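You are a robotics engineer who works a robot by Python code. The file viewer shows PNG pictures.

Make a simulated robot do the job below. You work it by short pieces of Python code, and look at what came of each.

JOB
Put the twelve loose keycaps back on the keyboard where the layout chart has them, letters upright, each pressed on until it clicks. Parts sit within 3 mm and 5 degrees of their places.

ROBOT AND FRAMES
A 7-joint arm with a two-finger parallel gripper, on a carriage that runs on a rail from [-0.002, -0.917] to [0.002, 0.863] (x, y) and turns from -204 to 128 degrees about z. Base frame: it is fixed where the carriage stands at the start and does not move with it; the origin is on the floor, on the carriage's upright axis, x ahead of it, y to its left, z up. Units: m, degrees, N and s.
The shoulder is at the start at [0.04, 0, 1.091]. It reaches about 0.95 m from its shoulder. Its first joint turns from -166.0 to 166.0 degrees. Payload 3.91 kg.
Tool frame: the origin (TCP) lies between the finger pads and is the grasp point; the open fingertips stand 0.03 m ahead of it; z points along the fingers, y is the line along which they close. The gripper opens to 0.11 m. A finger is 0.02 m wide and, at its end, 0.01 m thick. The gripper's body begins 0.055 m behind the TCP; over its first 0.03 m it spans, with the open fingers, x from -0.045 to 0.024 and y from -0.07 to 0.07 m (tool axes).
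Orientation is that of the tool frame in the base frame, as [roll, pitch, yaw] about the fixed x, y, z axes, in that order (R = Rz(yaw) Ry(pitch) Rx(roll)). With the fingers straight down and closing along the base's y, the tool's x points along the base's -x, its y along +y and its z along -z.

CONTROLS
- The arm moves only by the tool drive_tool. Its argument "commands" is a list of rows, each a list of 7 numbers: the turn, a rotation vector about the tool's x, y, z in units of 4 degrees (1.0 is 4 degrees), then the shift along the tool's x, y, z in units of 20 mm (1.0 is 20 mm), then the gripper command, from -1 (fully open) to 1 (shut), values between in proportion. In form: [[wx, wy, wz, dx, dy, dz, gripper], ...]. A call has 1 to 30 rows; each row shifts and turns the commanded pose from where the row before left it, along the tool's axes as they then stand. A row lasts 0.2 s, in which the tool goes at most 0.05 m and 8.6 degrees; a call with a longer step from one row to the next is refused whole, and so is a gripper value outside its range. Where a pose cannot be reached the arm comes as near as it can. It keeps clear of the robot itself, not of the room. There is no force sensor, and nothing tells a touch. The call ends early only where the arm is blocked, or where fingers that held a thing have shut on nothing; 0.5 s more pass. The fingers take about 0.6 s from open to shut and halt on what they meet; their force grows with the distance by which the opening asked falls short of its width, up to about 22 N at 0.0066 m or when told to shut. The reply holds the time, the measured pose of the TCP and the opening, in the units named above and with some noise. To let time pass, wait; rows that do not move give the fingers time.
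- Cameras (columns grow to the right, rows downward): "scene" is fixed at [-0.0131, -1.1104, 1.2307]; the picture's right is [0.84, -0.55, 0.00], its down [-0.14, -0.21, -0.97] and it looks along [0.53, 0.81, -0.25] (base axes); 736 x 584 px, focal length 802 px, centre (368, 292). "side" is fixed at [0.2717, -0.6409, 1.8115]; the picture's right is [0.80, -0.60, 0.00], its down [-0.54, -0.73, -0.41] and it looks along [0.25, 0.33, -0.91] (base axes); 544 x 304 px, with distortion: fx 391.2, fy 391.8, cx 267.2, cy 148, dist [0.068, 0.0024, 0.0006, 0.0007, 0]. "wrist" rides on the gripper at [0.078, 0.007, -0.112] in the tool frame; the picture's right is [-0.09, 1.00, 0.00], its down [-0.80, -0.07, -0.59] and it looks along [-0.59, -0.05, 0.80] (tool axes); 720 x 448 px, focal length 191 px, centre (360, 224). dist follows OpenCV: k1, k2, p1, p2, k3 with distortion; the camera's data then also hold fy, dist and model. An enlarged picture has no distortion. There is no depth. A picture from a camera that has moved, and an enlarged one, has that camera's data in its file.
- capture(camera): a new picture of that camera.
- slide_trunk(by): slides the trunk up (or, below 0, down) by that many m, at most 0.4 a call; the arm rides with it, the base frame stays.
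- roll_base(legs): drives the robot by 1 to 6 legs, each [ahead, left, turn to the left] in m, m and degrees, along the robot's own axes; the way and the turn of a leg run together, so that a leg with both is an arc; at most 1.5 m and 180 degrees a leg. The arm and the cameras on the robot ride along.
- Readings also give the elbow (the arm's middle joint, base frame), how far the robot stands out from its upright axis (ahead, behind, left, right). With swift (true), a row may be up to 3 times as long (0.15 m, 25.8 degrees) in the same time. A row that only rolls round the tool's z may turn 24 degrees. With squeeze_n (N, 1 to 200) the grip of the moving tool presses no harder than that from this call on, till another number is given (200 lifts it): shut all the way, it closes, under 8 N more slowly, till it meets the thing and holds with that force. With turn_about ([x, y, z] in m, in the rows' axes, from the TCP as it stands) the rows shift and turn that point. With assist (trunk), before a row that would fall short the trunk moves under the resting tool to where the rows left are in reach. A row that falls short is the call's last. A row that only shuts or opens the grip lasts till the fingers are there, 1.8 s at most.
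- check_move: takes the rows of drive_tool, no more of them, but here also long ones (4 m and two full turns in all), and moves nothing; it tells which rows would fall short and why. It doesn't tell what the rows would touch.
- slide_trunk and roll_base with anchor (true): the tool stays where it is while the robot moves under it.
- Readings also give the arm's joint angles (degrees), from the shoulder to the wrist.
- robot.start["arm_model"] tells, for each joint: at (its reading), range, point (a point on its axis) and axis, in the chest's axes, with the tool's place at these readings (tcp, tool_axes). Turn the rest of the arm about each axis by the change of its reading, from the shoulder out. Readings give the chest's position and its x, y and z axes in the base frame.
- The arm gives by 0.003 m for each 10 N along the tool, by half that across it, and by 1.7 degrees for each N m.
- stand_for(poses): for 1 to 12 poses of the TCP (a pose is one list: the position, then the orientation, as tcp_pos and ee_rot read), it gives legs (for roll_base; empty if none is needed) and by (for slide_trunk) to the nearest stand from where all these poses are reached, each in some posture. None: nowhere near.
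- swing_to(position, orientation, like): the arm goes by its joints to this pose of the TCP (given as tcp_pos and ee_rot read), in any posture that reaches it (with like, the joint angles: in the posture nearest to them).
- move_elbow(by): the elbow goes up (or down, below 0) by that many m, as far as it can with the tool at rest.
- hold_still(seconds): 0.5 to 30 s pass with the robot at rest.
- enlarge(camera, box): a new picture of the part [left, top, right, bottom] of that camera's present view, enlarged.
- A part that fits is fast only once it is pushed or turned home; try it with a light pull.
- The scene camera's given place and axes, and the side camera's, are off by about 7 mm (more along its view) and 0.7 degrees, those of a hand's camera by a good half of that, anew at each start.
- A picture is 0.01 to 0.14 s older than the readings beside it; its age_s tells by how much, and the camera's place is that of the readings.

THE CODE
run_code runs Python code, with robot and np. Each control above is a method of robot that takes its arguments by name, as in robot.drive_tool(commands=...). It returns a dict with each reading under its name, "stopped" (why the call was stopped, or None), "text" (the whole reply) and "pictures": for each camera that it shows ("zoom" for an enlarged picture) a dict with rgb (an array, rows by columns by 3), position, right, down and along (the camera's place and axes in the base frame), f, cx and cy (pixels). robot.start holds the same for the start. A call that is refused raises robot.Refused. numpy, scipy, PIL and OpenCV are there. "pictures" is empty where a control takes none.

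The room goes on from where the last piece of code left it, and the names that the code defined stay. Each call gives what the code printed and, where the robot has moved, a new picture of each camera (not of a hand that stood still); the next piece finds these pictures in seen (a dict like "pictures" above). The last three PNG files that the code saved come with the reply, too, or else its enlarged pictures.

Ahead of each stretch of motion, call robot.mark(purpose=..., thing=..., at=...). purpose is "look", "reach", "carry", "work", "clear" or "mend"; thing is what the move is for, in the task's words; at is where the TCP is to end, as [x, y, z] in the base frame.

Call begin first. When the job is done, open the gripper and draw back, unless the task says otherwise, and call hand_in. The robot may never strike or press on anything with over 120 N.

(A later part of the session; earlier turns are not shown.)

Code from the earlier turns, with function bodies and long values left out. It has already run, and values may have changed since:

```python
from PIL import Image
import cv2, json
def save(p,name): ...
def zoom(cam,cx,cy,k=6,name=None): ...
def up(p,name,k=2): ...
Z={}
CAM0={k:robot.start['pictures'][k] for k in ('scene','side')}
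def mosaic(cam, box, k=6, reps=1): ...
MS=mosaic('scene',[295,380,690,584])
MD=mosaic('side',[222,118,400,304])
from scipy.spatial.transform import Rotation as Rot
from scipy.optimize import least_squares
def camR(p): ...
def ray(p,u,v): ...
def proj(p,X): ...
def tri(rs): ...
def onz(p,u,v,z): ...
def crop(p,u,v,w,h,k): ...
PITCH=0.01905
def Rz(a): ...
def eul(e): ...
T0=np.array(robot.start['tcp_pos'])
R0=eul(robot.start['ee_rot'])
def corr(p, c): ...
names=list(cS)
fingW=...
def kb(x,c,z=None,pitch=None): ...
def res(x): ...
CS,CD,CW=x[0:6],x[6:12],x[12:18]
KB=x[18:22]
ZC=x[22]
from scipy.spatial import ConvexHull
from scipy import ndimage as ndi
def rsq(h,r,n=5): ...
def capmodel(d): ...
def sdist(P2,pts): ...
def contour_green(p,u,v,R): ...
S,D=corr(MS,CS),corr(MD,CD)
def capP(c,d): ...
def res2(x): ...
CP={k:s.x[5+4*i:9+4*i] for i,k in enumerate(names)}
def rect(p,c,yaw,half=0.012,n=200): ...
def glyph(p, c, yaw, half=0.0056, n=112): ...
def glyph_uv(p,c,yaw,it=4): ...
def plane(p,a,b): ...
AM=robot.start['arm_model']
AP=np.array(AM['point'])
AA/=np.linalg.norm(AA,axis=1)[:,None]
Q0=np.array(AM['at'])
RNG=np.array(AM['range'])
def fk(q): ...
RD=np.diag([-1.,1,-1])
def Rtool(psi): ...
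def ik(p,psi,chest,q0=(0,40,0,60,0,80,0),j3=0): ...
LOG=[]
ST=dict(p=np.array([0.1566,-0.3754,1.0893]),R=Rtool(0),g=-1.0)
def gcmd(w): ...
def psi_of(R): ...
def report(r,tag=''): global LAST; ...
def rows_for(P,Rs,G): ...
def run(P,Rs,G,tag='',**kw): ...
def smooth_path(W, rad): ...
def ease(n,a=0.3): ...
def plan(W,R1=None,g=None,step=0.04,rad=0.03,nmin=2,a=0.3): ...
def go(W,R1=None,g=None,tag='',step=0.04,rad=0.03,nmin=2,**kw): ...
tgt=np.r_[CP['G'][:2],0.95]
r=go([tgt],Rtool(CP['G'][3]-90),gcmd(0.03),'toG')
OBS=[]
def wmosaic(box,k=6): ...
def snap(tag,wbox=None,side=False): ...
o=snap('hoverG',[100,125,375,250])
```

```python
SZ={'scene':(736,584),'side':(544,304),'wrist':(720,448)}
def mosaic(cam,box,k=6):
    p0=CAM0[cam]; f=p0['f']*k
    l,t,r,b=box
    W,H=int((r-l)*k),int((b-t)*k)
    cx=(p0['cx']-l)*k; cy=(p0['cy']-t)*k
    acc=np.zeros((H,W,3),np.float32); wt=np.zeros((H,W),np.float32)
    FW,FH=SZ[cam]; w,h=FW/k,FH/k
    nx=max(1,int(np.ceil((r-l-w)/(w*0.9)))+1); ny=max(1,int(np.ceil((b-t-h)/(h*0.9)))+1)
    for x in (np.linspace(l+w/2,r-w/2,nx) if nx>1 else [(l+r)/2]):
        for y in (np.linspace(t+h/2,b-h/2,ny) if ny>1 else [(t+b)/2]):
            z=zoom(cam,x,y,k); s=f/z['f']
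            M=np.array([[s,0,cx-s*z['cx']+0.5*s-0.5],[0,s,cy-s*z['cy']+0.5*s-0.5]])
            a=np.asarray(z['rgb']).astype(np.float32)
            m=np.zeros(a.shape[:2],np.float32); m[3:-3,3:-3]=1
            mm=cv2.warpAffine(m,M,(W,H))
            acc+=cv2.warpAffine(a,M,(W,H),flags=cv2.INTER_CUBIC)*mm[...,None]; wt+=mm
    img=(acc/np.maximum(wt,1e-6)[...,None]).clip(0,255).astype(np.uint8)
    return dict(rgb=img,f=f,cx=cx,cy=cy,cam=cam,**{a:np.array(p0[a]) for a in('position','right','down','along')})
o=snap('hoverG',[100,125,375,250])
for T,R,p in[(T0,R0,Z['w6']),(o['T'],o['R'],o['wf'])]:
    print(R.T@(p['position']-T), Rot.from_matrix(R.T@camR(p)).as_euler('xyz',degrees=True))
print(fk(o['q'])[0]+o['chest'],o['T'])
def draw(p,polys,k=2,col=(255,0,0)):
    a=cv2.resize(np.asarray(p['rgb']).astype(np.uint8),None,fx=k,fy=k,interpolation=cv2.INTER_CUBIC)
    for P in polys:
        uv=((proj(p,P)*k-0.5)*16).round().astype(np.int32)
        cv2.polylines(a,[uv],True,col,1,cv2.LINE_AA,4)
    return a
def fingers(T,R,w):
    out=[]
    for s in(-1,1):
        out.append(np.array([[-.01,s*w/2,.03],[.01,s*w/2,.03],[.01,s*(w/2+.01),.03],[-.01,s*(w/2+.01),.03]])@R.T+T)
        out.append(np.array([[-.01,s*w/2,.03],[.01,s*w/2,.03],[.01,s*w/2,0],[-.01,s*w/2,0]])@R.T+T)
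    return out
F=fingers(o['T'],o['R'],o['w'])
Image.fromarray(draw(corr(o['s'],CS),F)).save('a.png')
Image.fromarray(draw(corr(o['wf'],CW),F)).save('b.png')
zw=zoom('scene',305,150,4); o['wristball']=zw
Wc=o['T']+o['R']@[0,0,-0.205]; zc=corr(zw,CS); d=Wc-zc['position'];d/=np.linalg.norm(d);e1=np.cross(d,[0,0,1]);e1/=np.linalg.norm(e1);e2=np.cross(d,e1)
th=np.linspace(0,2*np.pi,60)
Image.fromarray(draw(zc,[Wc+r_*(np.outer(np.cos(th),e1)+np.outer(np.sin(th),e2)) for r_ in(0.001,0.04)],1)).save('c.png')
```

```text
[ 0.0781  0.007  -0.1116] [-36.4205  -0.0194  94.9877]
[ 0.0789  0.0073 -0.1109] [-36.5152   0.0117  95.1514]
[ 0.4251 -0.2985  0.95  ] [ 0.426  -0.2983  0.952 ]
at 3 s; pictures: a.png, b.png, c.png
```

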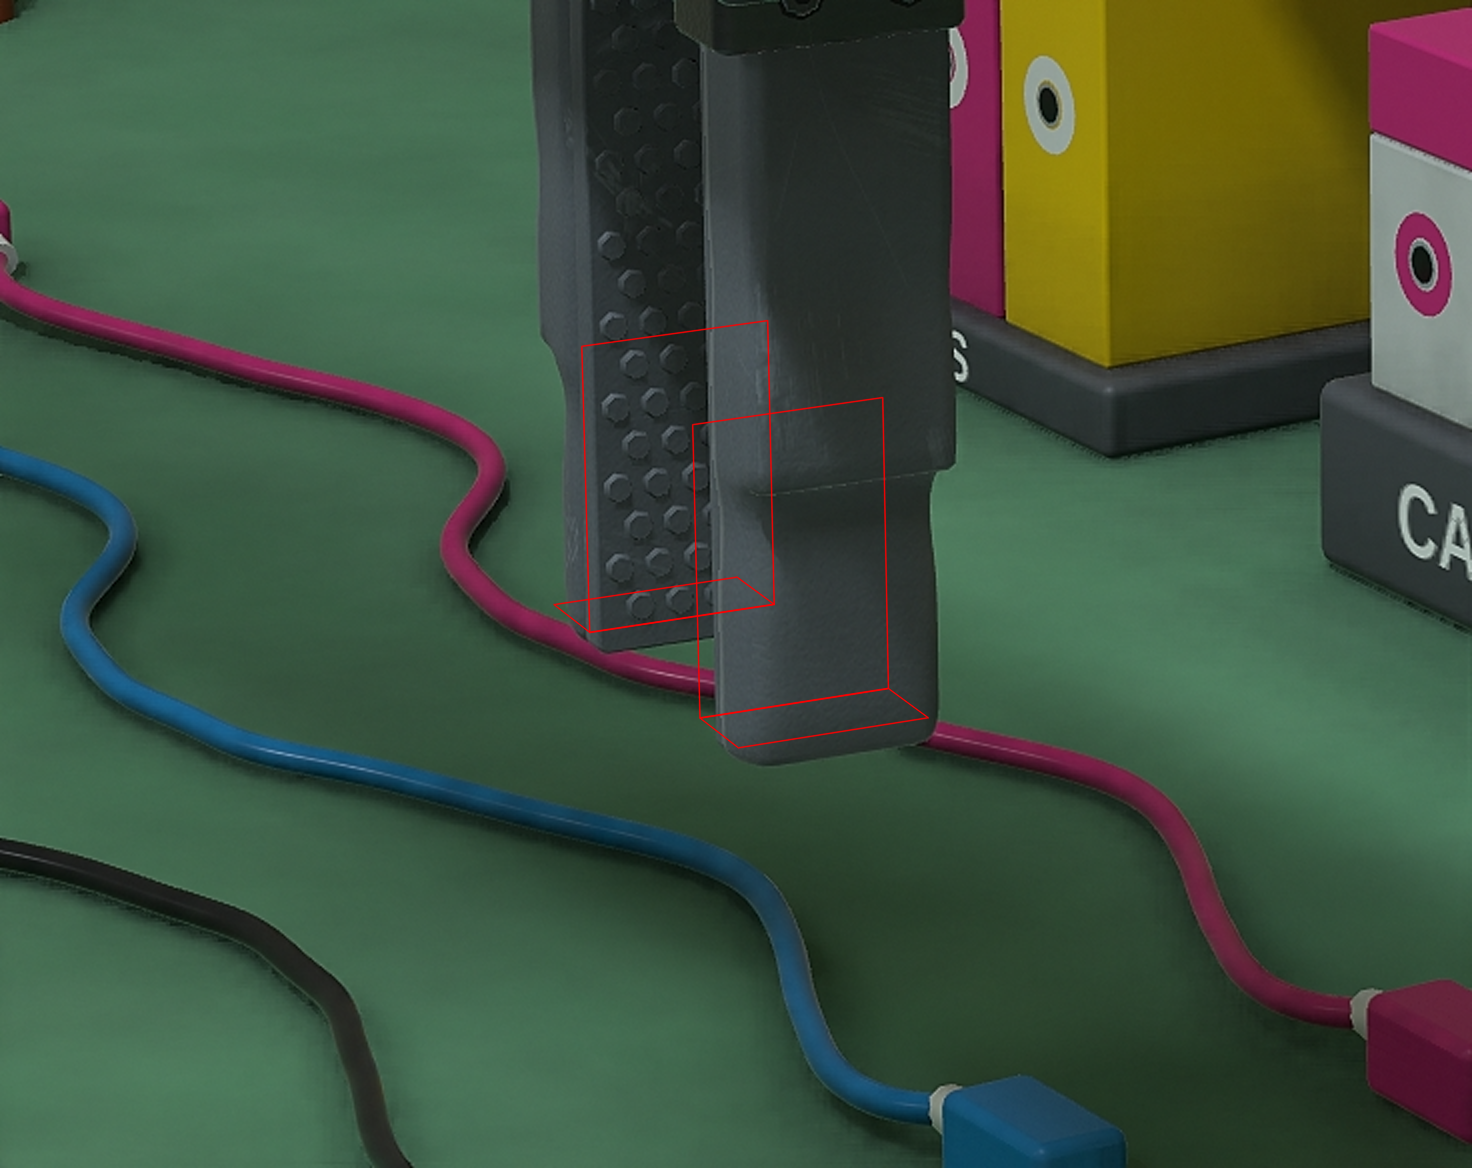

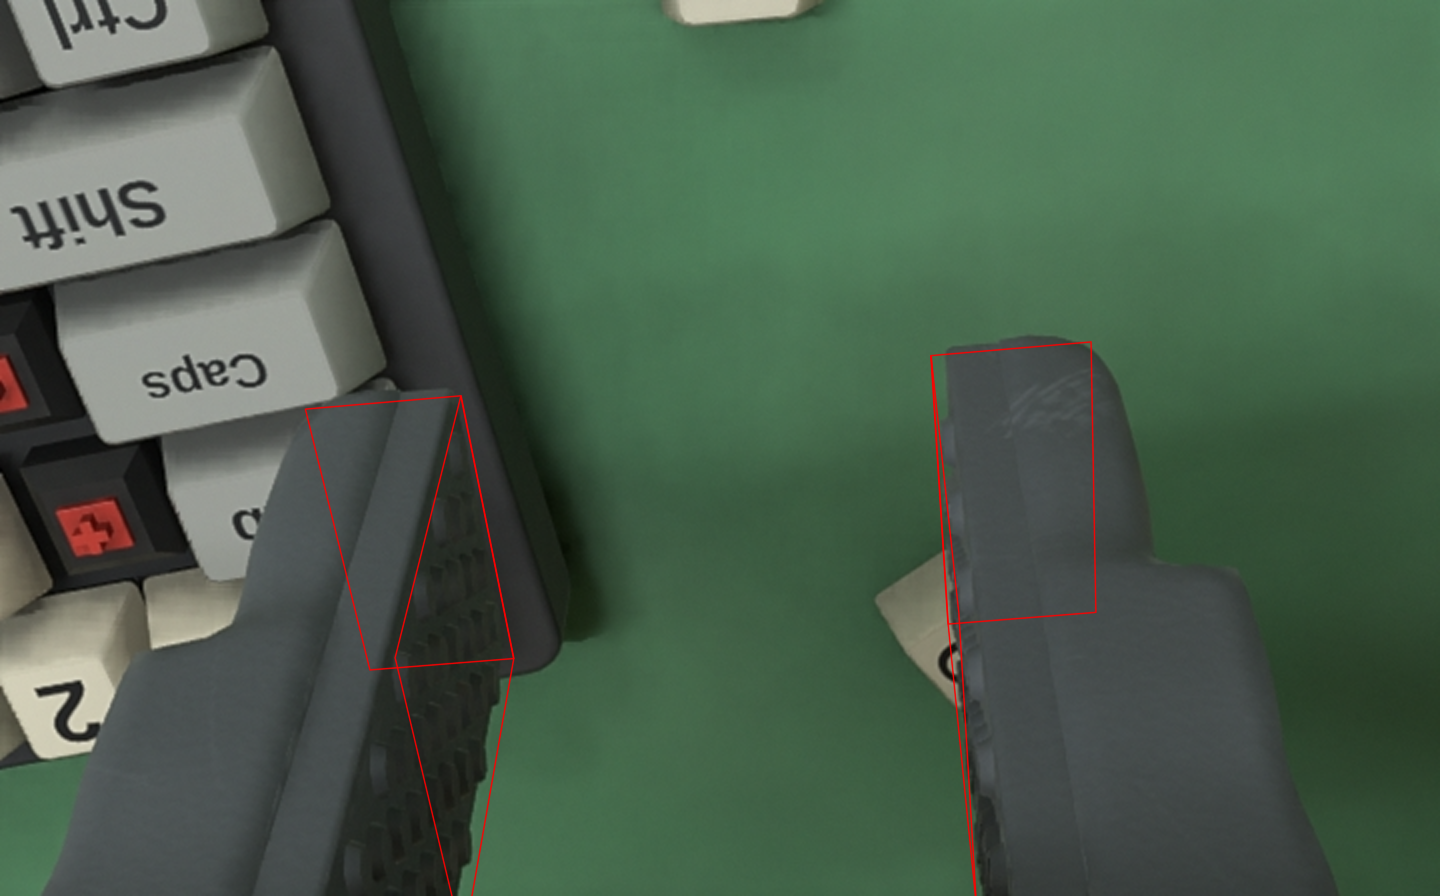

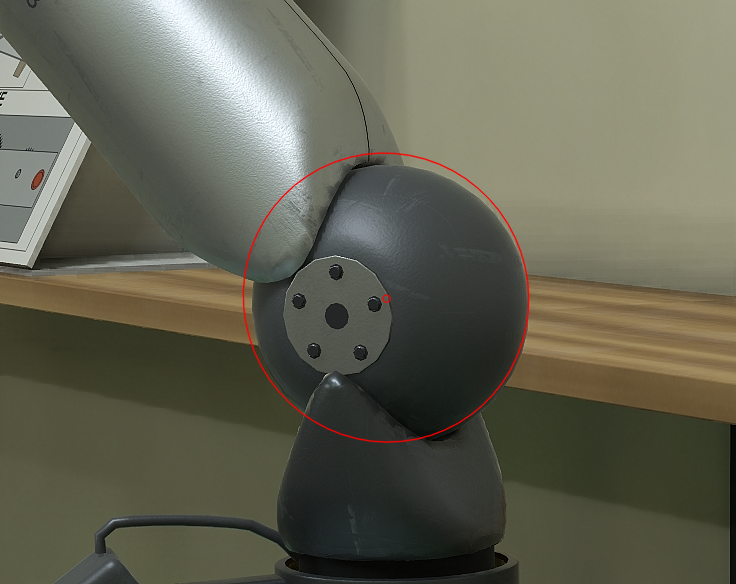

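```python
robot.mark(purpose='reach',thing='keycap G',at=[*map(float,CP['G'][:2]),0.835])
r=robot.roll_base(legs=[[0,-0.47,0]],anchor=True); report(r,'roll'); print(r['text'])
o=snap('roll',[100,125,375,250])
if r['stopped'] is None:
    r=robot.slide_trunk(by=-0.305,anchor=True); report(r,'slide'); print(r['text'])
    o=snap('slide',[100,125,375,250])
for o in OBS:
    p=o['wf'];T,R=o['T'],o['R']
    print(R.T@(p['position']-T), Rot.from_matrix(R.T@camR(p)).as_euler('xyz',degrees=True),fk(o['q'])[0]+o['chest'],o['T'])
save(o['wm'],'a.png')
```

```text
roll t 12.9 tcp [0.4267, -0.2952, 0.9516] err mm [1.7 3.2 1.6] rot [-179.9, 0.0, 172.8] w 0.0298 q [-40.6, 24.1, -19.6, 121.3, 13.3, 36.6, 18.9] chest z 1.0906 stop None
clock: 12.9
tcp_pos: [0.4267, -0.2952, 0.9516]
ee_rot: [-179.9, 0.0, 172.8]
gripper_width: 0.0298
joint angles: [-40.6, 24.1, -19.6, 121.3, 13.3, 36.6, 18.9]
elbow: [0.1868, -0.3555, 1.4216]
trunk travel left (down, up): [-0.536, 0.054]
robot x, y, heading: [-0.0036, -0.4636, -0.0]
stands out: [0.482, 0.209, 1.539, 0.661]
chest position: [-0.002, -0.4661, 1.0906]
chest axes: [[1.0, -0.0023, 0.0], [0.0023, 1.0, 0.0003], [0.0, -0.0003, 1.0]]
slide t 17.9 tcp [0.4266, -0.2949, 0.952] err mm [1.6 3.5 2. ] rot [-179.9, 0.0, 172.8] w 0.0298 q [-46.2, 4.0, -23.9, 93.3, 1.6, 83.1, 29.2] chest z 0.7853 stop None
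clock: 17.9
tcp_pos: [0.4266, -0.2949, 0.952]
ee_rot: [-179.9, 0.0, 172.8]
gripper_width: 0.0298
joint angles: [-46.2, 4.0, -23.9, 93.3, 1.6, 83.1, 29.2]
elbow: [0.0936, -0.4289, 1.1622]
trunk travel left (down, up): [-0.231, 0.359]
robot x, y, heading: [-0.0036, -0.4635, -0.0]
stands out: [0.479, 0.209, 1.539, 0.661]
chest position: [-0.0015, -0.4658, 0.7853]
chest axes: [[1.0, -0.0023, 0.0], [0.0023, 1.0, 0.0], [0.0, 0.0, 1.0]]
[ 0.0789  0.0073 -0.1109] [-36.5152   0.0117  95.1514] [ 0.4251 -0.2985  0.95  ] [ 0.426  -0.2983  0.952 ]
[ 0.0778  0.0069 -0.1124] [-36.4318   0.047   94.9632] [ 0.4258 -0.2949  0.9508] [ 0.4267 -0.2952  0.9516]
[ 0.0778  0.007  -0.1124] [-36.4239   0.0235  94.9707] [ 0.4264 -0.2951  0.9509] [ 0.4266 -0.2949  0.952 ]
at 18 s; pictures: scene, wrist, side, a.png
```

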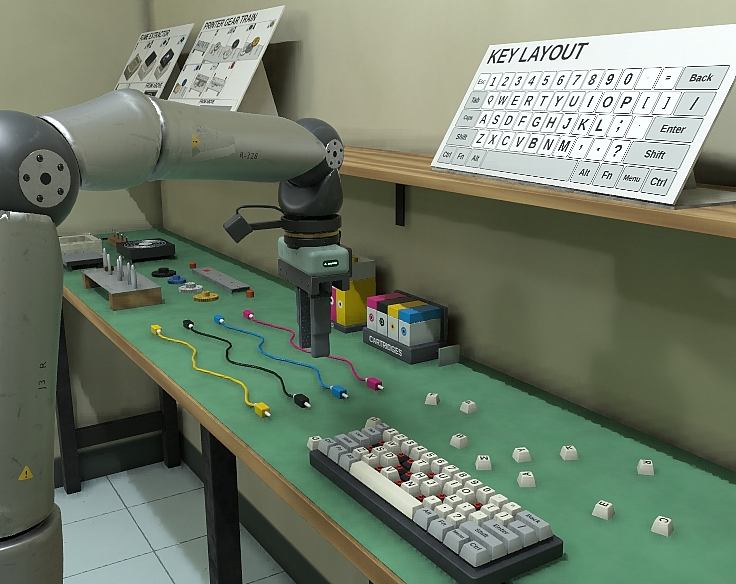

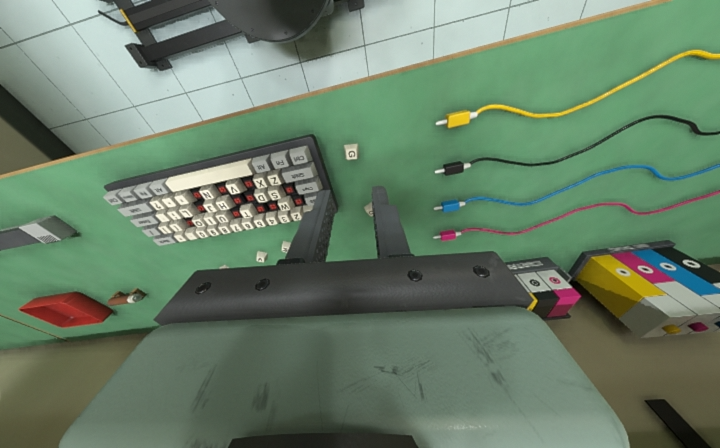

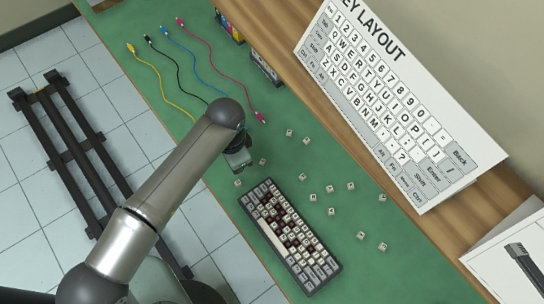

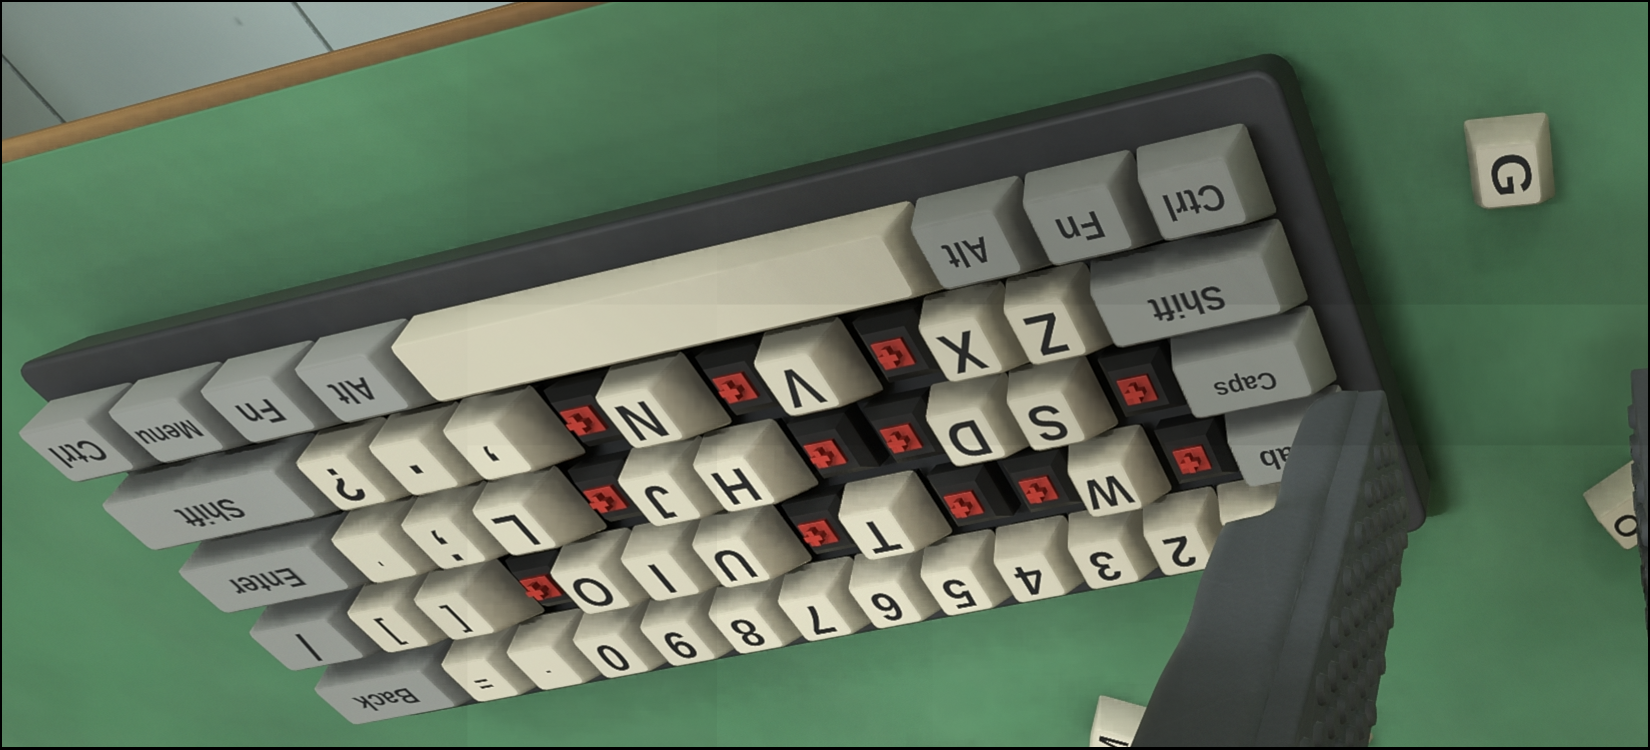

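```python
ZK=0.8310; PX=0.0001
def gray(a): return a.astype(np.float32).mean(2)
def bbox_c(p,c,yaw):
    n=300;half=0.0075; a=gray(rect(p,c,yaw,half,n)); cen=a[60:240,60:240]
    hi=np.percentile(cen,75);lo=np.percentile(cen,1); m=a<(hi+lo)/2
    lab,nl=ndi.label(m); bad=set(np.r_[lab[0],lab[-1],lab[:,0],lab[:,-1]])
    good=[i for i in set(lab[70:230,70:230].ravel()) if i and i not in bad]
    ys,xs=np.nonzero(np.isin(lab,good)); s=2*half/n
    return np.array([-((ys.min()+ys.max()+1)/2*s-half),-((xs.min()+xs.max()+1)/2*s-half),0])
FIX="1234567890=WTUIO[]SDHJL;ZXVN?"
TM={};UVD={}
for k in FIX:
    c=kb(KB,k,ZK); d=bbox_c(D,c,KB[3]); c=c+Rz(KB[3])@d
    TM[k]=gray(rect(D,c,KB[3],0.005,100)); UVD[k]=proj(D,c)[0]; print(k,np.round(d[:2]*1000,2),end=' ')
print()
for k in names:
    c=CP[k][:3]; d=bbox_c(D,c,CP[k][3]); c=c+Rz(CP[k][3])@d
    TM[k]=gray(rect(D,c,CP[k][3],0.005,100)); UVD[k]=proj(D,c)[0]; print(k,np.round(d[:2]*1000,2),end=' ')
```

```text
1 [0.9  0.03] 2 [0.87 0.25] 3 [0.85 0.25] 4 [0.87 0.13] 5 [0.87 0.15] 6 [0.85 0.15] 7 [0.8  0.13] 8 [0.75 0.08] 9 [0.72 0.08] 0 [0.7  0.08] = [ 1.13 -0.05] W [0.83 0.25] T [0.83 0.23] U [0.78 0.18] I [0.68 0.1 ] O [0.65 0.1 ] [ [ 0.57 -0.2 ] ] [0.53 0.23] S [0.85 0.35] D [0.8  0.15] H [0.72 0.2 ] J [0.7  0.48] L [ 0.6  -0.12] ; [0.55 0.05] Z [0.8 0.3] X [0.8  0.28] V [0.75 0.28] N [0.68 0.23] ? [0.53 0.13] 
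G [0.65 0.08] Q [0.6  0.23] F [ 0.83 -0.12] P [ 0.78 -0.17] B [0.63 0.03] M [ 0.53 -0.05] Y [ 0.65 -0.07] K [ 0.72 -0.  ] A [ 0.68 -0.02] R [ 0.5 -0. ] E [ 0.65 -0.17] C [0.63 0.18]
at 18 s; pictures: none, as the robot has not moved
```

```python
GO=np.array([0.00065,0,0])
def match(p,k,c,yaw,sr=0.004,thr=0.8):
    c=np.array(c,float); H,W=p['rgb'].shape[:2]
    Y=(c-p['position'])@camR(p)
    if Y[2]<0.02: return None
    for it in range(2):
        uv=proj(p,c)[0]
        if not(15<uv[0]<W-15 and 12<uv[1]<H-12): return None
        m=int(round(sr/PX)) if it==0 else 4
        a=gray(rect(p,c,yaw,0.005+m*PX,100+2*m))
        sc=cv2.matchTemplate(ndi.gaussian_filter(a,1.5),TM[k],cv2.TM_CCOEFF_NORMED)
        i,j=np.unravel_index(sc.argmax(),sc.shape)
        if sc[i,j]<thr or min(i,j)==0 or max(i,j)==2*m: return None
        di=0.5*(sc[i-1,j]-sc[i+1,j])/(sc[i-1,j]-2*sc[i,j]+sc[i+1,j]); dj=0.5*(sc[i,j-1]-sc[i,j+1])/(sc[i,j-1]-2*sc[i,j]+sc[i,j+1])
        c=c+Rz(yaw)@np.array([-(i+di-m)*PX,-(j+dj-m)*PX,0])
    return proj(p,c)[0],float(sc[i,j])
LM={k:kb(KB,k,ZK)+GO for k in FIX}; LY={k:KB[3] for k in FIX}
for k in names: LM[k]=CP[k][:3]+Rz(CP[k][3])@GO; LY[k]=CP[k][3]
def match_all(p,sr=0.004,thr=0.88,keys=None):
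    out={}
    for k in (keys or LM):
        m=match(p,k,LM[k],LY[k],sr,thr)
        if m: out[k]=m[0]
    return out
HE_p=np.array([0.078,0.007,-0.112]); HE_R=eul([-36.43,0.0,95.0])
def wcam(p,T,R,cw=None):
    q=dict(p); q['position']=T+R@HE_p; q['right'],q['down'],q['along']=(R@HE_R).T
    return corr(q,CW if cw is None else cw)
UVS=match_all(S); print(len(UVS))
o0=dict(tag='start',T=T0,R=R0,w=0.11,s=Z['f6'],wm=Z['w6'],q=Q0,chest=np.array(robot.start['chest position']))
CAL=[o0]+OBS[:3]
for o in CAL:
    o['uv']=match_all(wcam(o['wm'],o['T'],o['R']),0.006,0.85); print(o['tag'],''.join(o['uv']))
# finger model
def fmodel(fs,w,s):
    a,e,t,t2,r2=fs; r1=0.0007; P=[]
    for z,tt,sh in((0.03,t,0.0005),(0.0293,t,0),(0.018,t2,0)):
        for sx in(-1,1):
            for an in np.linspace(0,np.pi/2,4):
                P.append([sx*(a-sh-r1+r1*np.cos(an)),s*(w/2+e+r1-r1*np.sin(an)),z])
                P.append([sx*(a-sh-r2+r2*np.cos(an)),s*(w/2+tt-r2+r2*np.sin(an)),z])
    return np.array(P)
FS=np.array([0.0102,0.0006,0.0095,0.011,0.003])
def greenness(p):
    a=np.asarray(p['rgb']).astype(np.float32); return a[...,1]-(a[...,0]+a[...,2])/2,a[...,1]
def fedges(p,T,R,w,fs,sr=14):
    gr,G_=greenness(p); out={}
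    for s in(-1,1):
        M=fmodel(fs,w,s); P2=proj(p,M@R.T+T); H=ConvexHull(P2); pts=[]
        for (i,j),eq in zip(H.simplices,H.equations):
            L=np.linalg.norm(P2[i]-P2[j])
            for f in (np.arange(int(L/3))+0.5)/max(int(L/3),1):
                if (M[i,2]*(1-f)+M[j,2]*f)<0.021: continue
                c=P2[i]*(1-f)+P2[j]*f; ts=np.arange(-sr,sr+0.01,0.5); Q=c+np.outer(ts,eq[:2])
                if Q.min()<4 or Q[:,0].max()>gr.shape[1]-4 or Q[:,1].max()>gr.shape[0]-4: continue
                v=ndi.map_coordinates(gr,[Q[:,1]-0.5,Q[:,0]-0.5],order=1); g=ndi.map_coordinates(G_,[Q[:,1]-0.5,Q[:,0]-0.5],order=1)
                vi,vo=v[:4].mean(),v[-4:].mean()
                if vo/g[-4:].mean()<0.24 or abs(vi)>7 or g[:4].mean()>125 or v.min()<-6 or vo<18: continue
                mid=(vi+vo)/2; cr=np.nonzero((v[:-1]<mid)&(v[1:]>=mid))[0]
                if len(cr)!=1: continue
                k=cr[0]; pts.append(Q[k]+(Q[k+1]-Q[k])*(mid-v[k])/(v[k+1]-v[k]))
        if len(pts)>3: out[s]=np.array(pts)
    return out
for o in CAL:
    o['Tp']=0.5*(o['T']+fk(o['q'])[0]+o['chest']); o['Te'],o['Re']=o['Tp'],o['R']
def get_edges(sr):
  for o in CAL:
    o['es']=fedges(corr(o['s'],CS),o['Te'],o['Re'],o['w'],FS,sr)
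    o['ew']=fedges(wcam(o['wf'],o['Te'],o['Re']),o['Te'],o['Re'],o['w'],FS,sr) if 'wf' in o else {}
get_edges(16)
ODD='=[]JL1;?'
def unpack(x):
    d=dict(cs=x[0:6],cd=x[6:12],cw=x[12:18],K=x[18:22],zc=x[22],fs=x[23:28],pitch=x[28]); i=29
    d['C']=x[i:i+24].reshape(12,2); i+=24
    d['dev']=x[i:i+2*len(FIX)].reshape(-1,2); i+=2*len(FIX)
    d['dp']=x[i:].reshape(-1,6)
    L={k:kb(d['K'],k,None,d['pitch'])+GO+np.r_[d['dev'][j],0] for j,k in enumerate(FIX)}
    for j,k in enumerate(names): L[k]=np.r_[d['C'][j],d['zc']]
    d['L']=L; return d
def res3(x,parts=False):
    d=unpack(x);L=d['L'];r={}
    f=lambda p,uv:(proj(p,np.array([L[k] for k in uv]))-np.array(list(uv.values()))).ravel()
    r['S']=f(corr(MS,d['cs']),UVS)/0.4; r['D']=f(corr(MD,d['cd']),UVD)/0.25
    for i,o in enumerate(CAL):
        T=o['Tp']+d['dp'][i,:3];R=Rot.from_rotvec(d['dp'][i,3:]).as_matrix()@o['R']
        if o.get('uv'): r['w%d'%i]=f(wcam(o['wm'],T,R,d['cw']),o['uv'])/0.5
        for s,pts in o['es'].items(): r['es%d%d'%(i,s)]=sdist(proj(corr(o['s'],d['cs']),fmodel(d['fs'],o['w'],s)@R.T+T),pts)/1.5
        for s,pts in o['ew'].items(): r['ew%d%d'%(i,s)]=sdist(proj(wcam(o['wf'],T,R,d['cw']),fmodel(d['fs'],o['w'],s)@R.T+T),pts)/2.5
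        r['p%d'%i]=d['dp'][i]/np.r_[[0.0007]*3,[0.002]*3]
    a,e=d['fs'][:2]; I=np.eye(3);O=np.zeros(3)
    r['fw']=np.concatenate([(proj(wcam(p,O,I,d['cw']),np.array([np.sign(t[0])*(a-0.0002),t[1]+np.sign(t[1])*e,0.0298]))[0]-uv)/1.5 for p,t,uv in fingW])
    sg=np.array([.005,.005,.012,.008,.008,.008])
    r['pr']=np.r_[d['cs']/sg,d['cd']/sg,d['cw']/sg/0.6,(d['fs']-[0.0102,0.0006,0.0095,0.011,0.003])/[0.0004,0.0004,0.001,0.002,0.002],(d['pitch']-0.01905)/0.00002]
    r['dev']=(d['dev']/np.array([[0.0003 if k in ODD else 0.00006] for k in FIX])).ravel()
    return r if parts else np.concatenate(list(r.values()))
fingW+= [(OBS[0]['wf'],(.01,-.0149,.03),(449/2,389/2)),(OBS[0]['wf'],(.01,.0149,.03),(945/2,346/2))]
def calibrate():
    global CS,CD,CW,KB,ZK,ZC,FS,S,D,PITCH
    x0=np.r_[CS,CD,CW,KB[:2],ZK,KB[3],ZC,FS,PITCH,np.array([LM0[k][:2] for k in names]).ravel(),np.zeros(2*len(FIX)),np.zeros(6*len(CAL))]
    xs=np.full(len(x0),1e-3); xs[21]=0.1
    s=least_squares(res3,x0,x_scale=xs,loss='soft_l1',f_scale=1.5,max_nfev=25); d=unpack(s.x)
    print({k:(len(v),round(float(np.sqrt(np.mean(v**2))),2)) for k,v in res3(s.x,True).items()})
    for k in('cs','cd','cw','K','zc','fs','pitch','dp'): print(k,d[k]*1000)
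    print('sd',np.sqrt(np.diag(np.linalg.inv(s.jac.T@s.jac)))[12:29]*1000)
    CS,CD,CW,KB,ZC,FS,PITCH=d['cs'],d['cd'],d['cw'],d['K'],d['zc'],d['fs'],d['pitch']; ZK=KB[2]; LM0.update(d['L'])
    S,D=corr(MS,CS),corr(MD,CD)
    for i,o in enumerate(CAL): o['Te']=o['Tp']+d['dp'][i,:3];o['Re']=Rot.from_rotvec(d['dp'][i,3:]).as_matrix()@o['R']
LM0=dict(LM)
calibrate(); get_edges(7); calibrate(); LM.update(LM0)
def drawfit(p,T,R,w,ed,k=2):
    a=draw(p,[],k)
    for s in(-1,1):
        P2=proj(p,fmodel(FS,w,s)@R.T+T); P2=P2[ConvexHull(P2).vertices]
        cv2.polylines(a,[((P2*k-0.5)*16).round().astype(np.int32)],True,(255,0,0),1,cv2.LINE_AA,4)
        for q in ed.get(s,[]): cv2.circle(a,tuple((q*k-0.5).round().astype(int).tolist()),1,(255,255,0),-1)
    return a
o=CAL[3]
Image.fromarray(drawfit(corr(o['s'],CS),o['Te'],o['Re'],o['w'],o['es'],3)[600:1300,700:1600]).save('a.png')
Image.fromarray(drawfit(wcam(o['wf'],o['Te'],o['Re']),o['Te'],o['Re'],o['w'],o['ew'])).save('b.png')
o=CAL[0]
Image.fromarray(drawfit(corr(o['s'],CS),o['Te'],o['Re'],o['w'],o['es'],2)[500:,300:1200]).save('c.png')
```

```text
41
start WTUIO[]SDHJL;ZXVN?G
hoverG 234567890=WTUIO[]SDHJL;ZXVN?G
roll 234567890=WTUIO[]SDHJL;ZXVN?G
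slide 234567890=WTUIO[]SDHJL;ZXVN?G
{'S': (82, 0.14), 'D': (82, 0.19), 'w0': (38, 0.41), 'es0-1': (30, 0.72), 'es01': (50, 1.6), 'p0': (6, 1.63), 'w1': (58, 0.24), 'es1-1': (51, 0.38), 'es11': (18, 0.33), 'ew1-1': (8, 1.11), 'ew11': (65, 0.82), 'p1': (6, 1.24), 'w2': (58, 0.18), 'es2-1': (50, 1.11), 'es21': (22, 0.29), 'ew2-1': (11, 1.91), 'ew21': (62, 0.79), 'p2': (6, 0.6), 'w3': (58, 0.14), 'es3-1': (48, 0.72), 'es31': (24, 0.28), 'ew3-1': (12, 2.27), 'ew31': (62, 0.79), 'p3': (6, 0.78), 'fw': (12, 1.51), 'pr': (24, 0.9), 'dev': (58, 0.4)}
cs [ -2.6613   2.7107   9.4909   1.8682 -14.7325   2.8268]
cd [-1.1736  0.0834  1.2094  8.0046 -2.204   4.3215]
cw [ 4.5108 -2.6985  8.7383 -6.691   7.0356  7.2385]
K [ 446.2619 -487.994   832.7839 -185.0737]
zc 810.2826094254804
fs [10.0628  0.5063 10.2713 12.0549  1.7532]
pitch 19.030539460749967
dp [[-0.3773  0.5391  0.3296 -7.6683  0.85    0.2466]
 [ 0.4273 -0.0709 -0.1716 -5.404   2.3554 -0.4277]
 [ 0.1078 -0.3659  0.0061 -2.4992 -0.4817  1.0218]
 [-0.0976 -0.1176 -0.0917 -3.6916  0.4766  0.582 ]]
sd [ 0.211   0.1977  0.2449  1.198   1.3916  0.9252  0.4458  0.4492  0.3948 72.7699  0.4129  0.0518  0.0472  0.1552  0.2424  0.3185  0.0222]
{'S': (82, 0.14), 'D': (82, 0.19), 'w0': (38, 0.25), 'es0-1': (25, 0.67), 'es01': (42, 1.18), 'p0': (6, 1.1), 'w1': (58, 0.22), 'es1-1': (47, 0.38), 'es11': (20, 0.3), 'ew1-1': (7, 0.46), 'ew11': (67, 0.72), 'p1': (6, 0.96), 'w2': (58, 0.17), 'es2-1': (49, 0.59), 'es21': (24, 0.28), 'ew2-1': (9, 0.79), 'ew21': (64, 0.71), 'p2': (6, 0.39), 'w3': (58, 0.15), 'es3-1': (47, 0.68), 'es31': (24, 0.24), 'ew3-1': (9, 0.79), 'ew31': (64, 0.7), 'p3': (6, 0.51), 'fw': (12, 1.29), 'pr': (24, 0.88), 'dev': (58, 0.4)}
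cs [ -2.7931   2.7278   9.7014   1.8566 -14.6633   2.8579]
cd [-1.2105 -0.157   1.3772  7.8696 -2.2338  4.4385]
cw [ 4.7532 -2.6939  8.7863 -6.5641  5.9113  6.3218]
K [ 446.2748 -487.8234  832.7272 -189.7787]
zc 810.2309714440377
fs [10.0647  0.5588 10.191  12.1454  1.6234]
pitch 19.029707974686264
dp [[-0.3956  0.2649  0.5572 -4.9026  0.7759  0.2219]
 [ 0.4036  0.0062 -0.2296 -4.1106  1.7845 -0.5614]
 [ 0.1306 -0.2902 -0.0563 -1.2417 -0.7667  0.8492]
 [-0.0863 -0.0425 -0.1545 -2.4252  0.1144  0.4179]]
sd [ 0.1949  0.1927  0.2404  1.1704  1.2819  0.8564  0.4421  0.4416  0.4031 70.7362  0.4203  0.0507  0.0468  0.155   0.2137  0.2911  0.0224]
at 18 s; pictures: a.png, b.png, c.png
```

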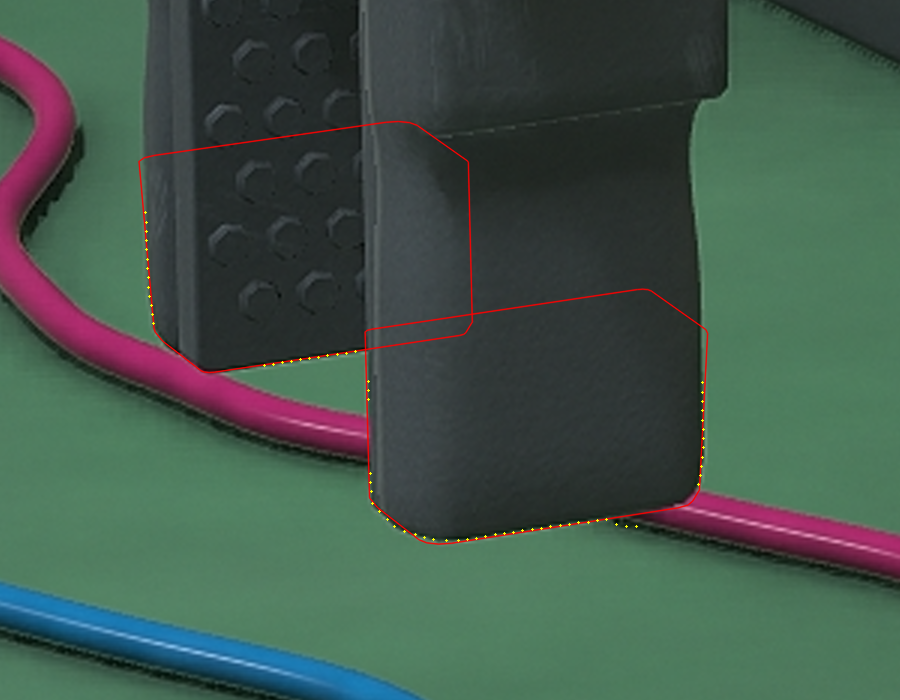

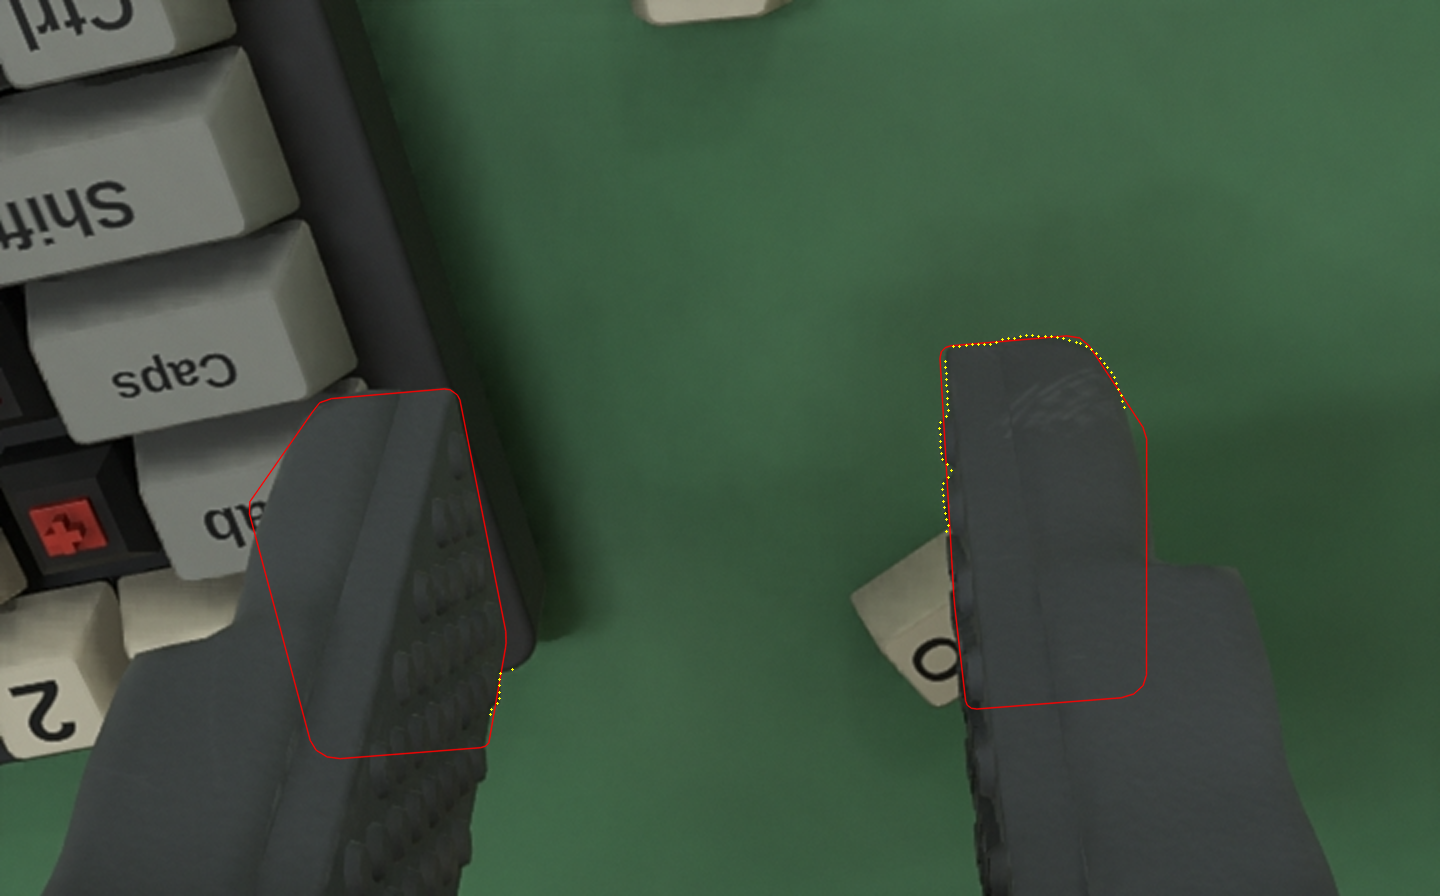

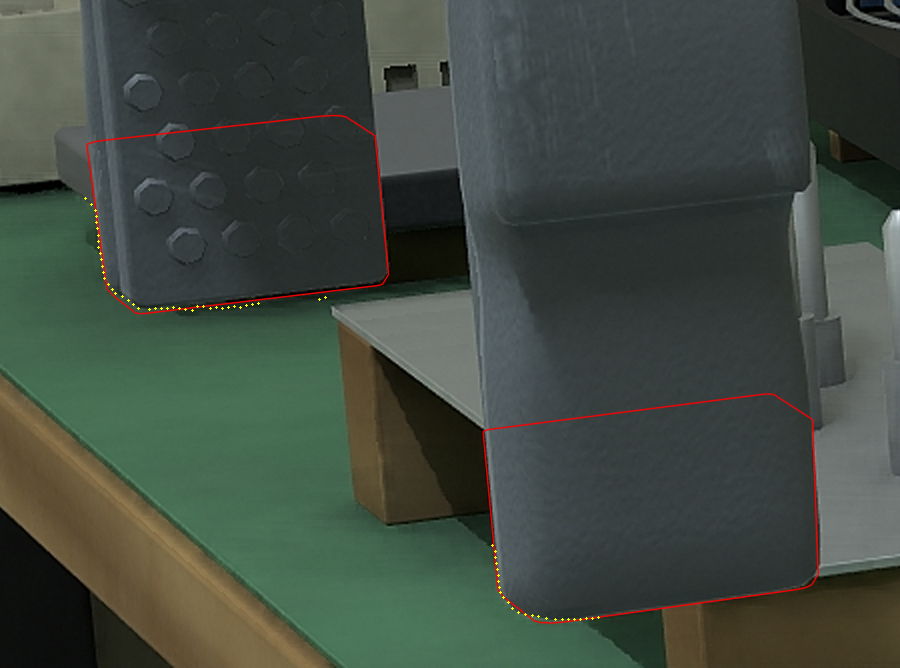

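```python
CAL[0]['es'].pop(1,None)
calibrate(); LM.update(LM0)
CY={k:CP[k][3] for k in names}
def capc(k): return LM0[k]-Rz(CY[k])@GO
def seat(k): return kb(KB,k,ZK,PITCH)
def fkw(o):
    t,R,_,_=fk(o['q']); Rc=Rz(np.degrees(0.0023)); return Rc@t+o['chest'],Rc@R
def tilt(R): return np.round(Rot.from_matrix(R@Rtool(psi_of(R)).T).as_rotvec(degrees=True)[:2],2)
print('Re',tilt(CAL[3]['Re']),psi_of(CAL[3]['Re']),CAL[3]['Te'],fkw(CAL[3])[0],tilt(fkw(CAL[3])[1]),psi_of(fkw(CAL[3])[1]))
ST.update(p=CAL[3]['Te'].copy(),R=Rtool(psi_of(CAL[3]['Re'])))
OFF=np.zeros(3)
def locate(o,skip='',edges=True,upd=True,quiet=False):
    global OFF
    T,R=o['cmd']+OFF,o['Rc']; Tp,Rp=T,R
    if np.linalg.norm(o['T']-T)>0.003: T=Tp=o['T']-RB
    o['Tp']=0.5*(o['T']+fkw(o)[0]); keys=[k for k in LM if k not in skip]
    if 'wm' not in o: o['wm']=o['wf']
    for sr in(12,6):
        o['uv']=match_all(wcam(o['wm'],T,R),0.004 if sr==12 else 0.001,0.88,keys)
        o['es']=fedges(corr(o['s'],CS),T,R,o['w'],FS,sr) if edges else {}
        def f(x,parts=False):
            T_=Tp+x[:3];R_=Rot.from_rotvec(x[3:]).as_matrix()@Rp; r={'p':x/np.r_[[0.001]*3,[0.002]*3]}
            if o['uv']: r['w']=(proj(wcam(o['wm'],T_,R_),np.array([LM[k] for k in o['uv']]))-np.array(list(o['uv'].values()))).ravel()/0.5
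            for s,pts in o['es'].items(): r['e%d'%s]=sdist(proj(corr(o['s'],CS),fmodel(FS,o['w'],s)@R_.T+T_),pts)/2
            return r if parts else np.concatenate(list(r.values()))
        s=least_squares(f,np.zeros(6),x_scale=1e-3,loss='soft_l1',f_scale=1.5)
        T=Tp+s.x[:3];R=Rot.from_rotvec(s.x[3:]).as_matrix()@Rp
    o['Te'],o['Re']=T,R; o['tip']=T+R@[0,0,0.03]; o['LM']={k:LM[k].copy() for k in o['uv']}
    off=o['tip']-(o['cmd']+o['Rc']@[0,0,0.03])
    if upd: OFF=off
    if not quiet: print(' loc',o['tag'],'tip',o['tip'],'off',np.round(off*1000,2),'tilt',tilt(R),'psi',round(psi_of(R),2),'read-vis',np.round((o['T']-T)*1000,1),'fk-vis',np.round((fkw(o)[0]-T)*1000,1),''.join(o['uv']),{k:(len(v),round(float(np.sqrt(np.mean(v**2))),2)) for k,v in f(s.x,True).items()})
    return o
RB=np.zeros(3)
def tcp_for(tip): return np.array(tip)+[0,0,0.03]-OFF
def show(o,name='a.png'):
    a=drawfit(corr(o['s'],CS),o['Te'],o['Re'],o['w'],o['es'],2)[234:934,386:1086]
    b=draw(o['wf'],[],2)[60:760,300:1200]
    Image.fromarray(np.hstack([a,b])).save(name)
k='G'
r=go([tcp_for(capc(k)+[0,0,0.008])],Rtool(CY[k]-90),tag='aboveG',step=0.035)
o=locate(snap('aboveG',[100,125,415,235])); print((o['tip']-capc(k))*1000); show(o)
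```

```text
{'S': (82, 0.14), 'D': (82, 0.19), 'w0': (38, 0.13), 'es0-1': (25, 0.64), 'p0': (6, 0.64), 'w1': (58, 0.24), 'es1-1': (47, 0.4), 'es11': (20, 0.36), 'ew1-1': (7, 0.46), 'ew11': (67, 0.71), 'p1': (6, 0.72), 'w2': (58, 0.16), 'es2-1': (49, 0.59), 'es21': (24, 0.36), 'ew2-1': (9, 0.79), 'ew21': (64, 0.7), 'p2': (6, 0.3), 'w3': (58, 0.16), 'es3-1': (47, 0.68), 'es31': (24, 0.31), 'ew3-1': (9, 0.79), 'ew31': (64, 0.7), 'p3': (6, 0.29), 'fw': (12, 1.2), 'pr': (24, 0.86), 'dev': (58, 0.4)}
cs [ -2.2081   2.7406   9.9929   1.8378 -15.4237   2.5998]
cd [-1.1719 -0.3696  1.6601  7.7646 -2.4469  3.6614]
cw [ 4.8822 -2.6722  8.9003 -6.2595  5.2178  4.6732]
K [ 446.389  -487.6375  832.6807 -142.8288]
zc 810.1970283786842
fs [10.0922  0.5452 10.2084 12.1541  1.7203]
pitch 19.026521666921948
dp [[-0.2788 -0.0695  0.7557 -2.0597  0.5551 -0.2869]
 [ 0.3617  0.1167 -0.2659 -2.8399  1.3973 -0.7067]
 [ 0.0923 -0.1763 -0.1018 -0.0114 -1.1223  0.7007]
 [-0.1268  0.0702 -0.1994 -1.1888 -0.2546  0.2722]]
sd [ 0.1989  0.1912  0.2519  1.16    1.3253  1.1043  0.458   0.4564  0.4131 89.3524  0.4301  0.0512  0.0478  0.1538  0.2149  0.2903  0.0243]
Re [-0.17 -0.  ] -7.18439096186014 [ 0.4264 -0.2949  0.9512] [ 0.426  -0.2941  0.9509] [-0.04  0.04] -6.907418074148455
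aboveG t 19.3 tcp [0.4243, -0.2992, 0.8476] err mm [ 0.8 -0.4 -0.6] rot [-179.9, 0.0, 172.8] w 0.0298 q [-44.9, 5.9, -23.0, 107.9, 2.5, 66.8, 28.1] chest z 0.7855 stop None
 loc aboveG tip [ 0.4228 -0.2987  0.8174] off [-0.66  0.18 -0.78] tilt [-0.01  0.  ] psi -7.06 read-vis [ 1.5 -0.5  0.2] fk-vis [-0.5  0.7 -0.3] G {'p': (6, 0.43), 'w': (2, 0.01), 'e-1': (19, 0.25), 'e1': (35, 0.18)}
[-0.6631  0.1818  7.2169]
at 19 s; pictures: scene, wrist, side, a.png
```

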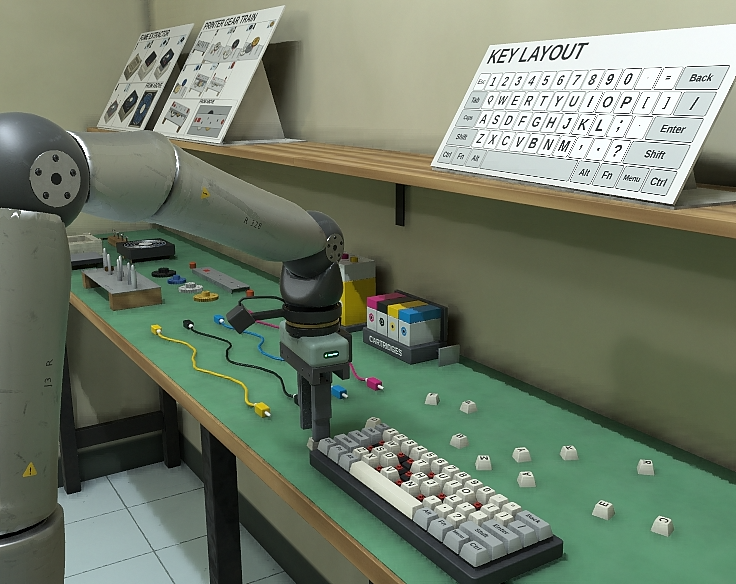

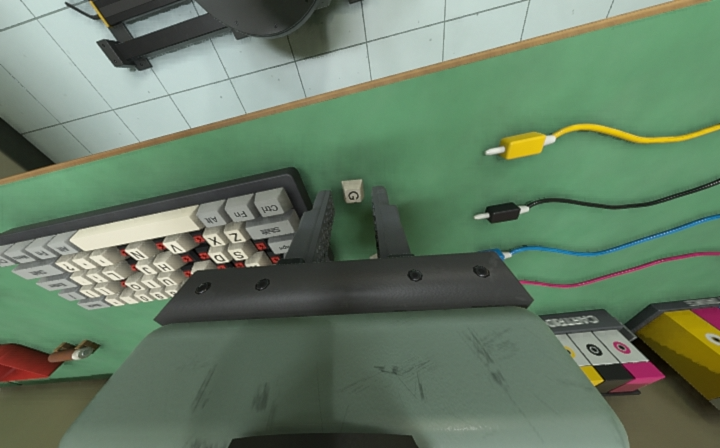

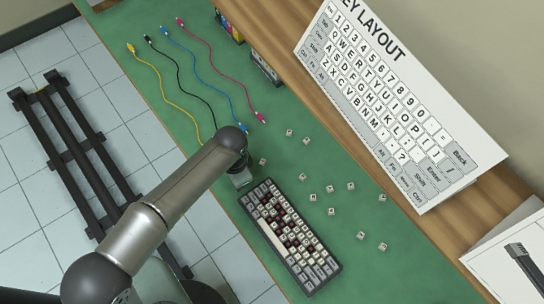

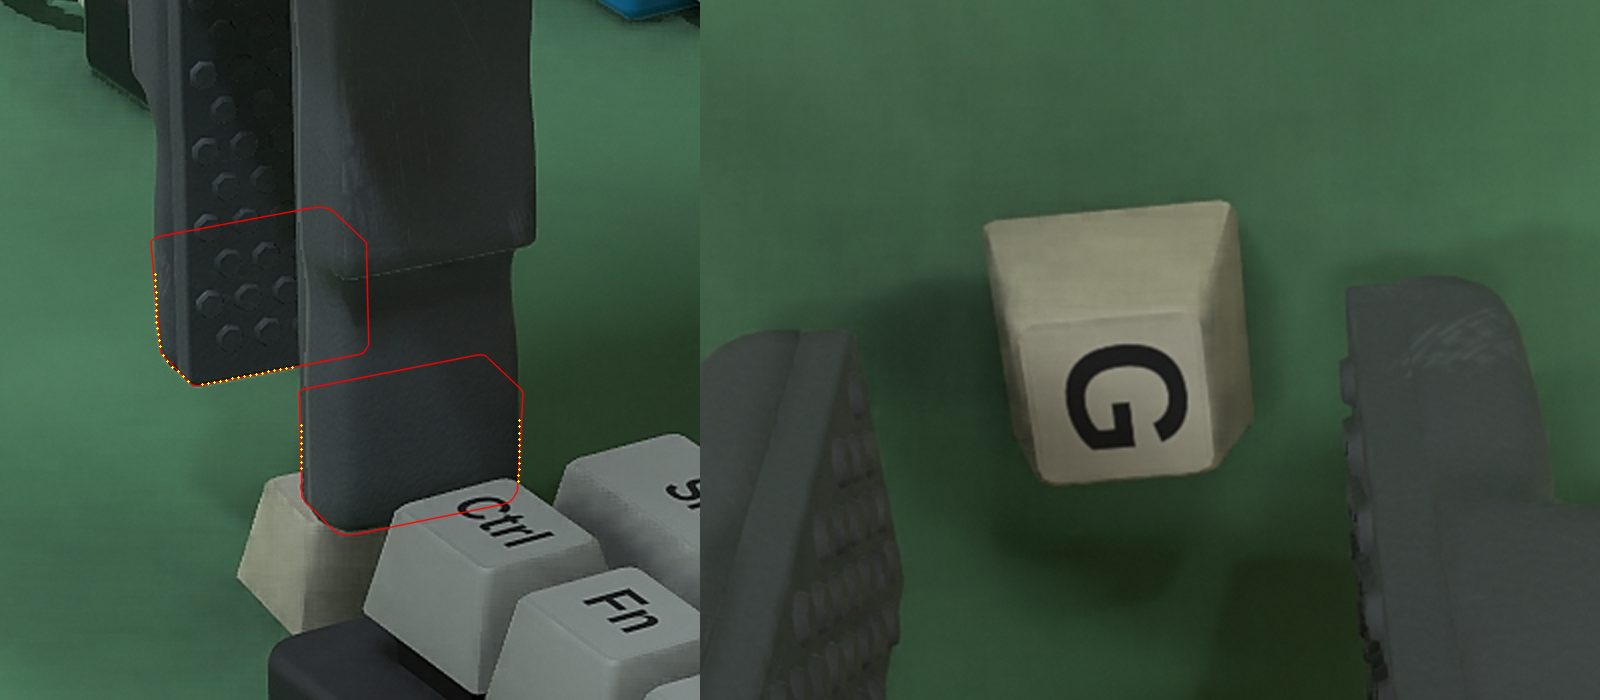

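```python
OBS.pop(); o=locate(snap('aboveG',[100,170,415,275])); print((o['tip']-capc(k))*1000)
GD=0.004
def grip(k,gd=None):
    P,Rs,G=plan([tcp_for(capc(k)-[0,0,gd or GD])],step=0.008,nmin=3)
    P=list(P)+[P[-1]]; Rs=Rs+[Rs[-1]]; G=G+[1.0]
    return run(P,Rs,G,'grip'+k,squeeze_n=9)
r=grip('G')
o=locate(snap('gripG',[100,170,415,275]),skip='G'); print((o['tip']-capc(k))*1000); show(o)
```

```text
loc aboveG tip [ 0.4228 -0.2987  0.8175] off [-0.67  0.18 -0.74] tilt [-0.12 -0.  ] psi -7.18 read-vis [ 1.5 -0.6  0.1] fk-vis [-0.5  0.7 -0.3] SDHJZXVNG {'p': (6, 0.58), 'w': (18, 0.25), 'e-1': (19, 0.3), 'e1': (35, 0.19)}
[-0.6735  0.1764  7.2589]
gripG t 21.8 tcp [0.4259, -0.2986, 0.8387] err mm [1.8 0.4 1.8] rot [-179.9, 0.0, 172.8] w 0.0133 q [-44.7, 6.6, -22.9, 108.7, 2.8, 65.3, 27.8] chest z 0.7855 stop None
 loc gripG tip [ 0.4243 -0.2986  0.8079] off [0.18 0.45 0.98] tilt [-0.11 -0.  ] psi -7.19 read-vis [ 1.6 -0.1  0.8] fk-vis [-0.7  1.4 -0.4] SZXVN {'p': (6, 0.91), 'w': (10, 0.2), 'e1': (22, 0.27)}
[ 0.856   0.2711 -2.2826]
at 22 s; pictures: scene, wrist, side, a.png
```

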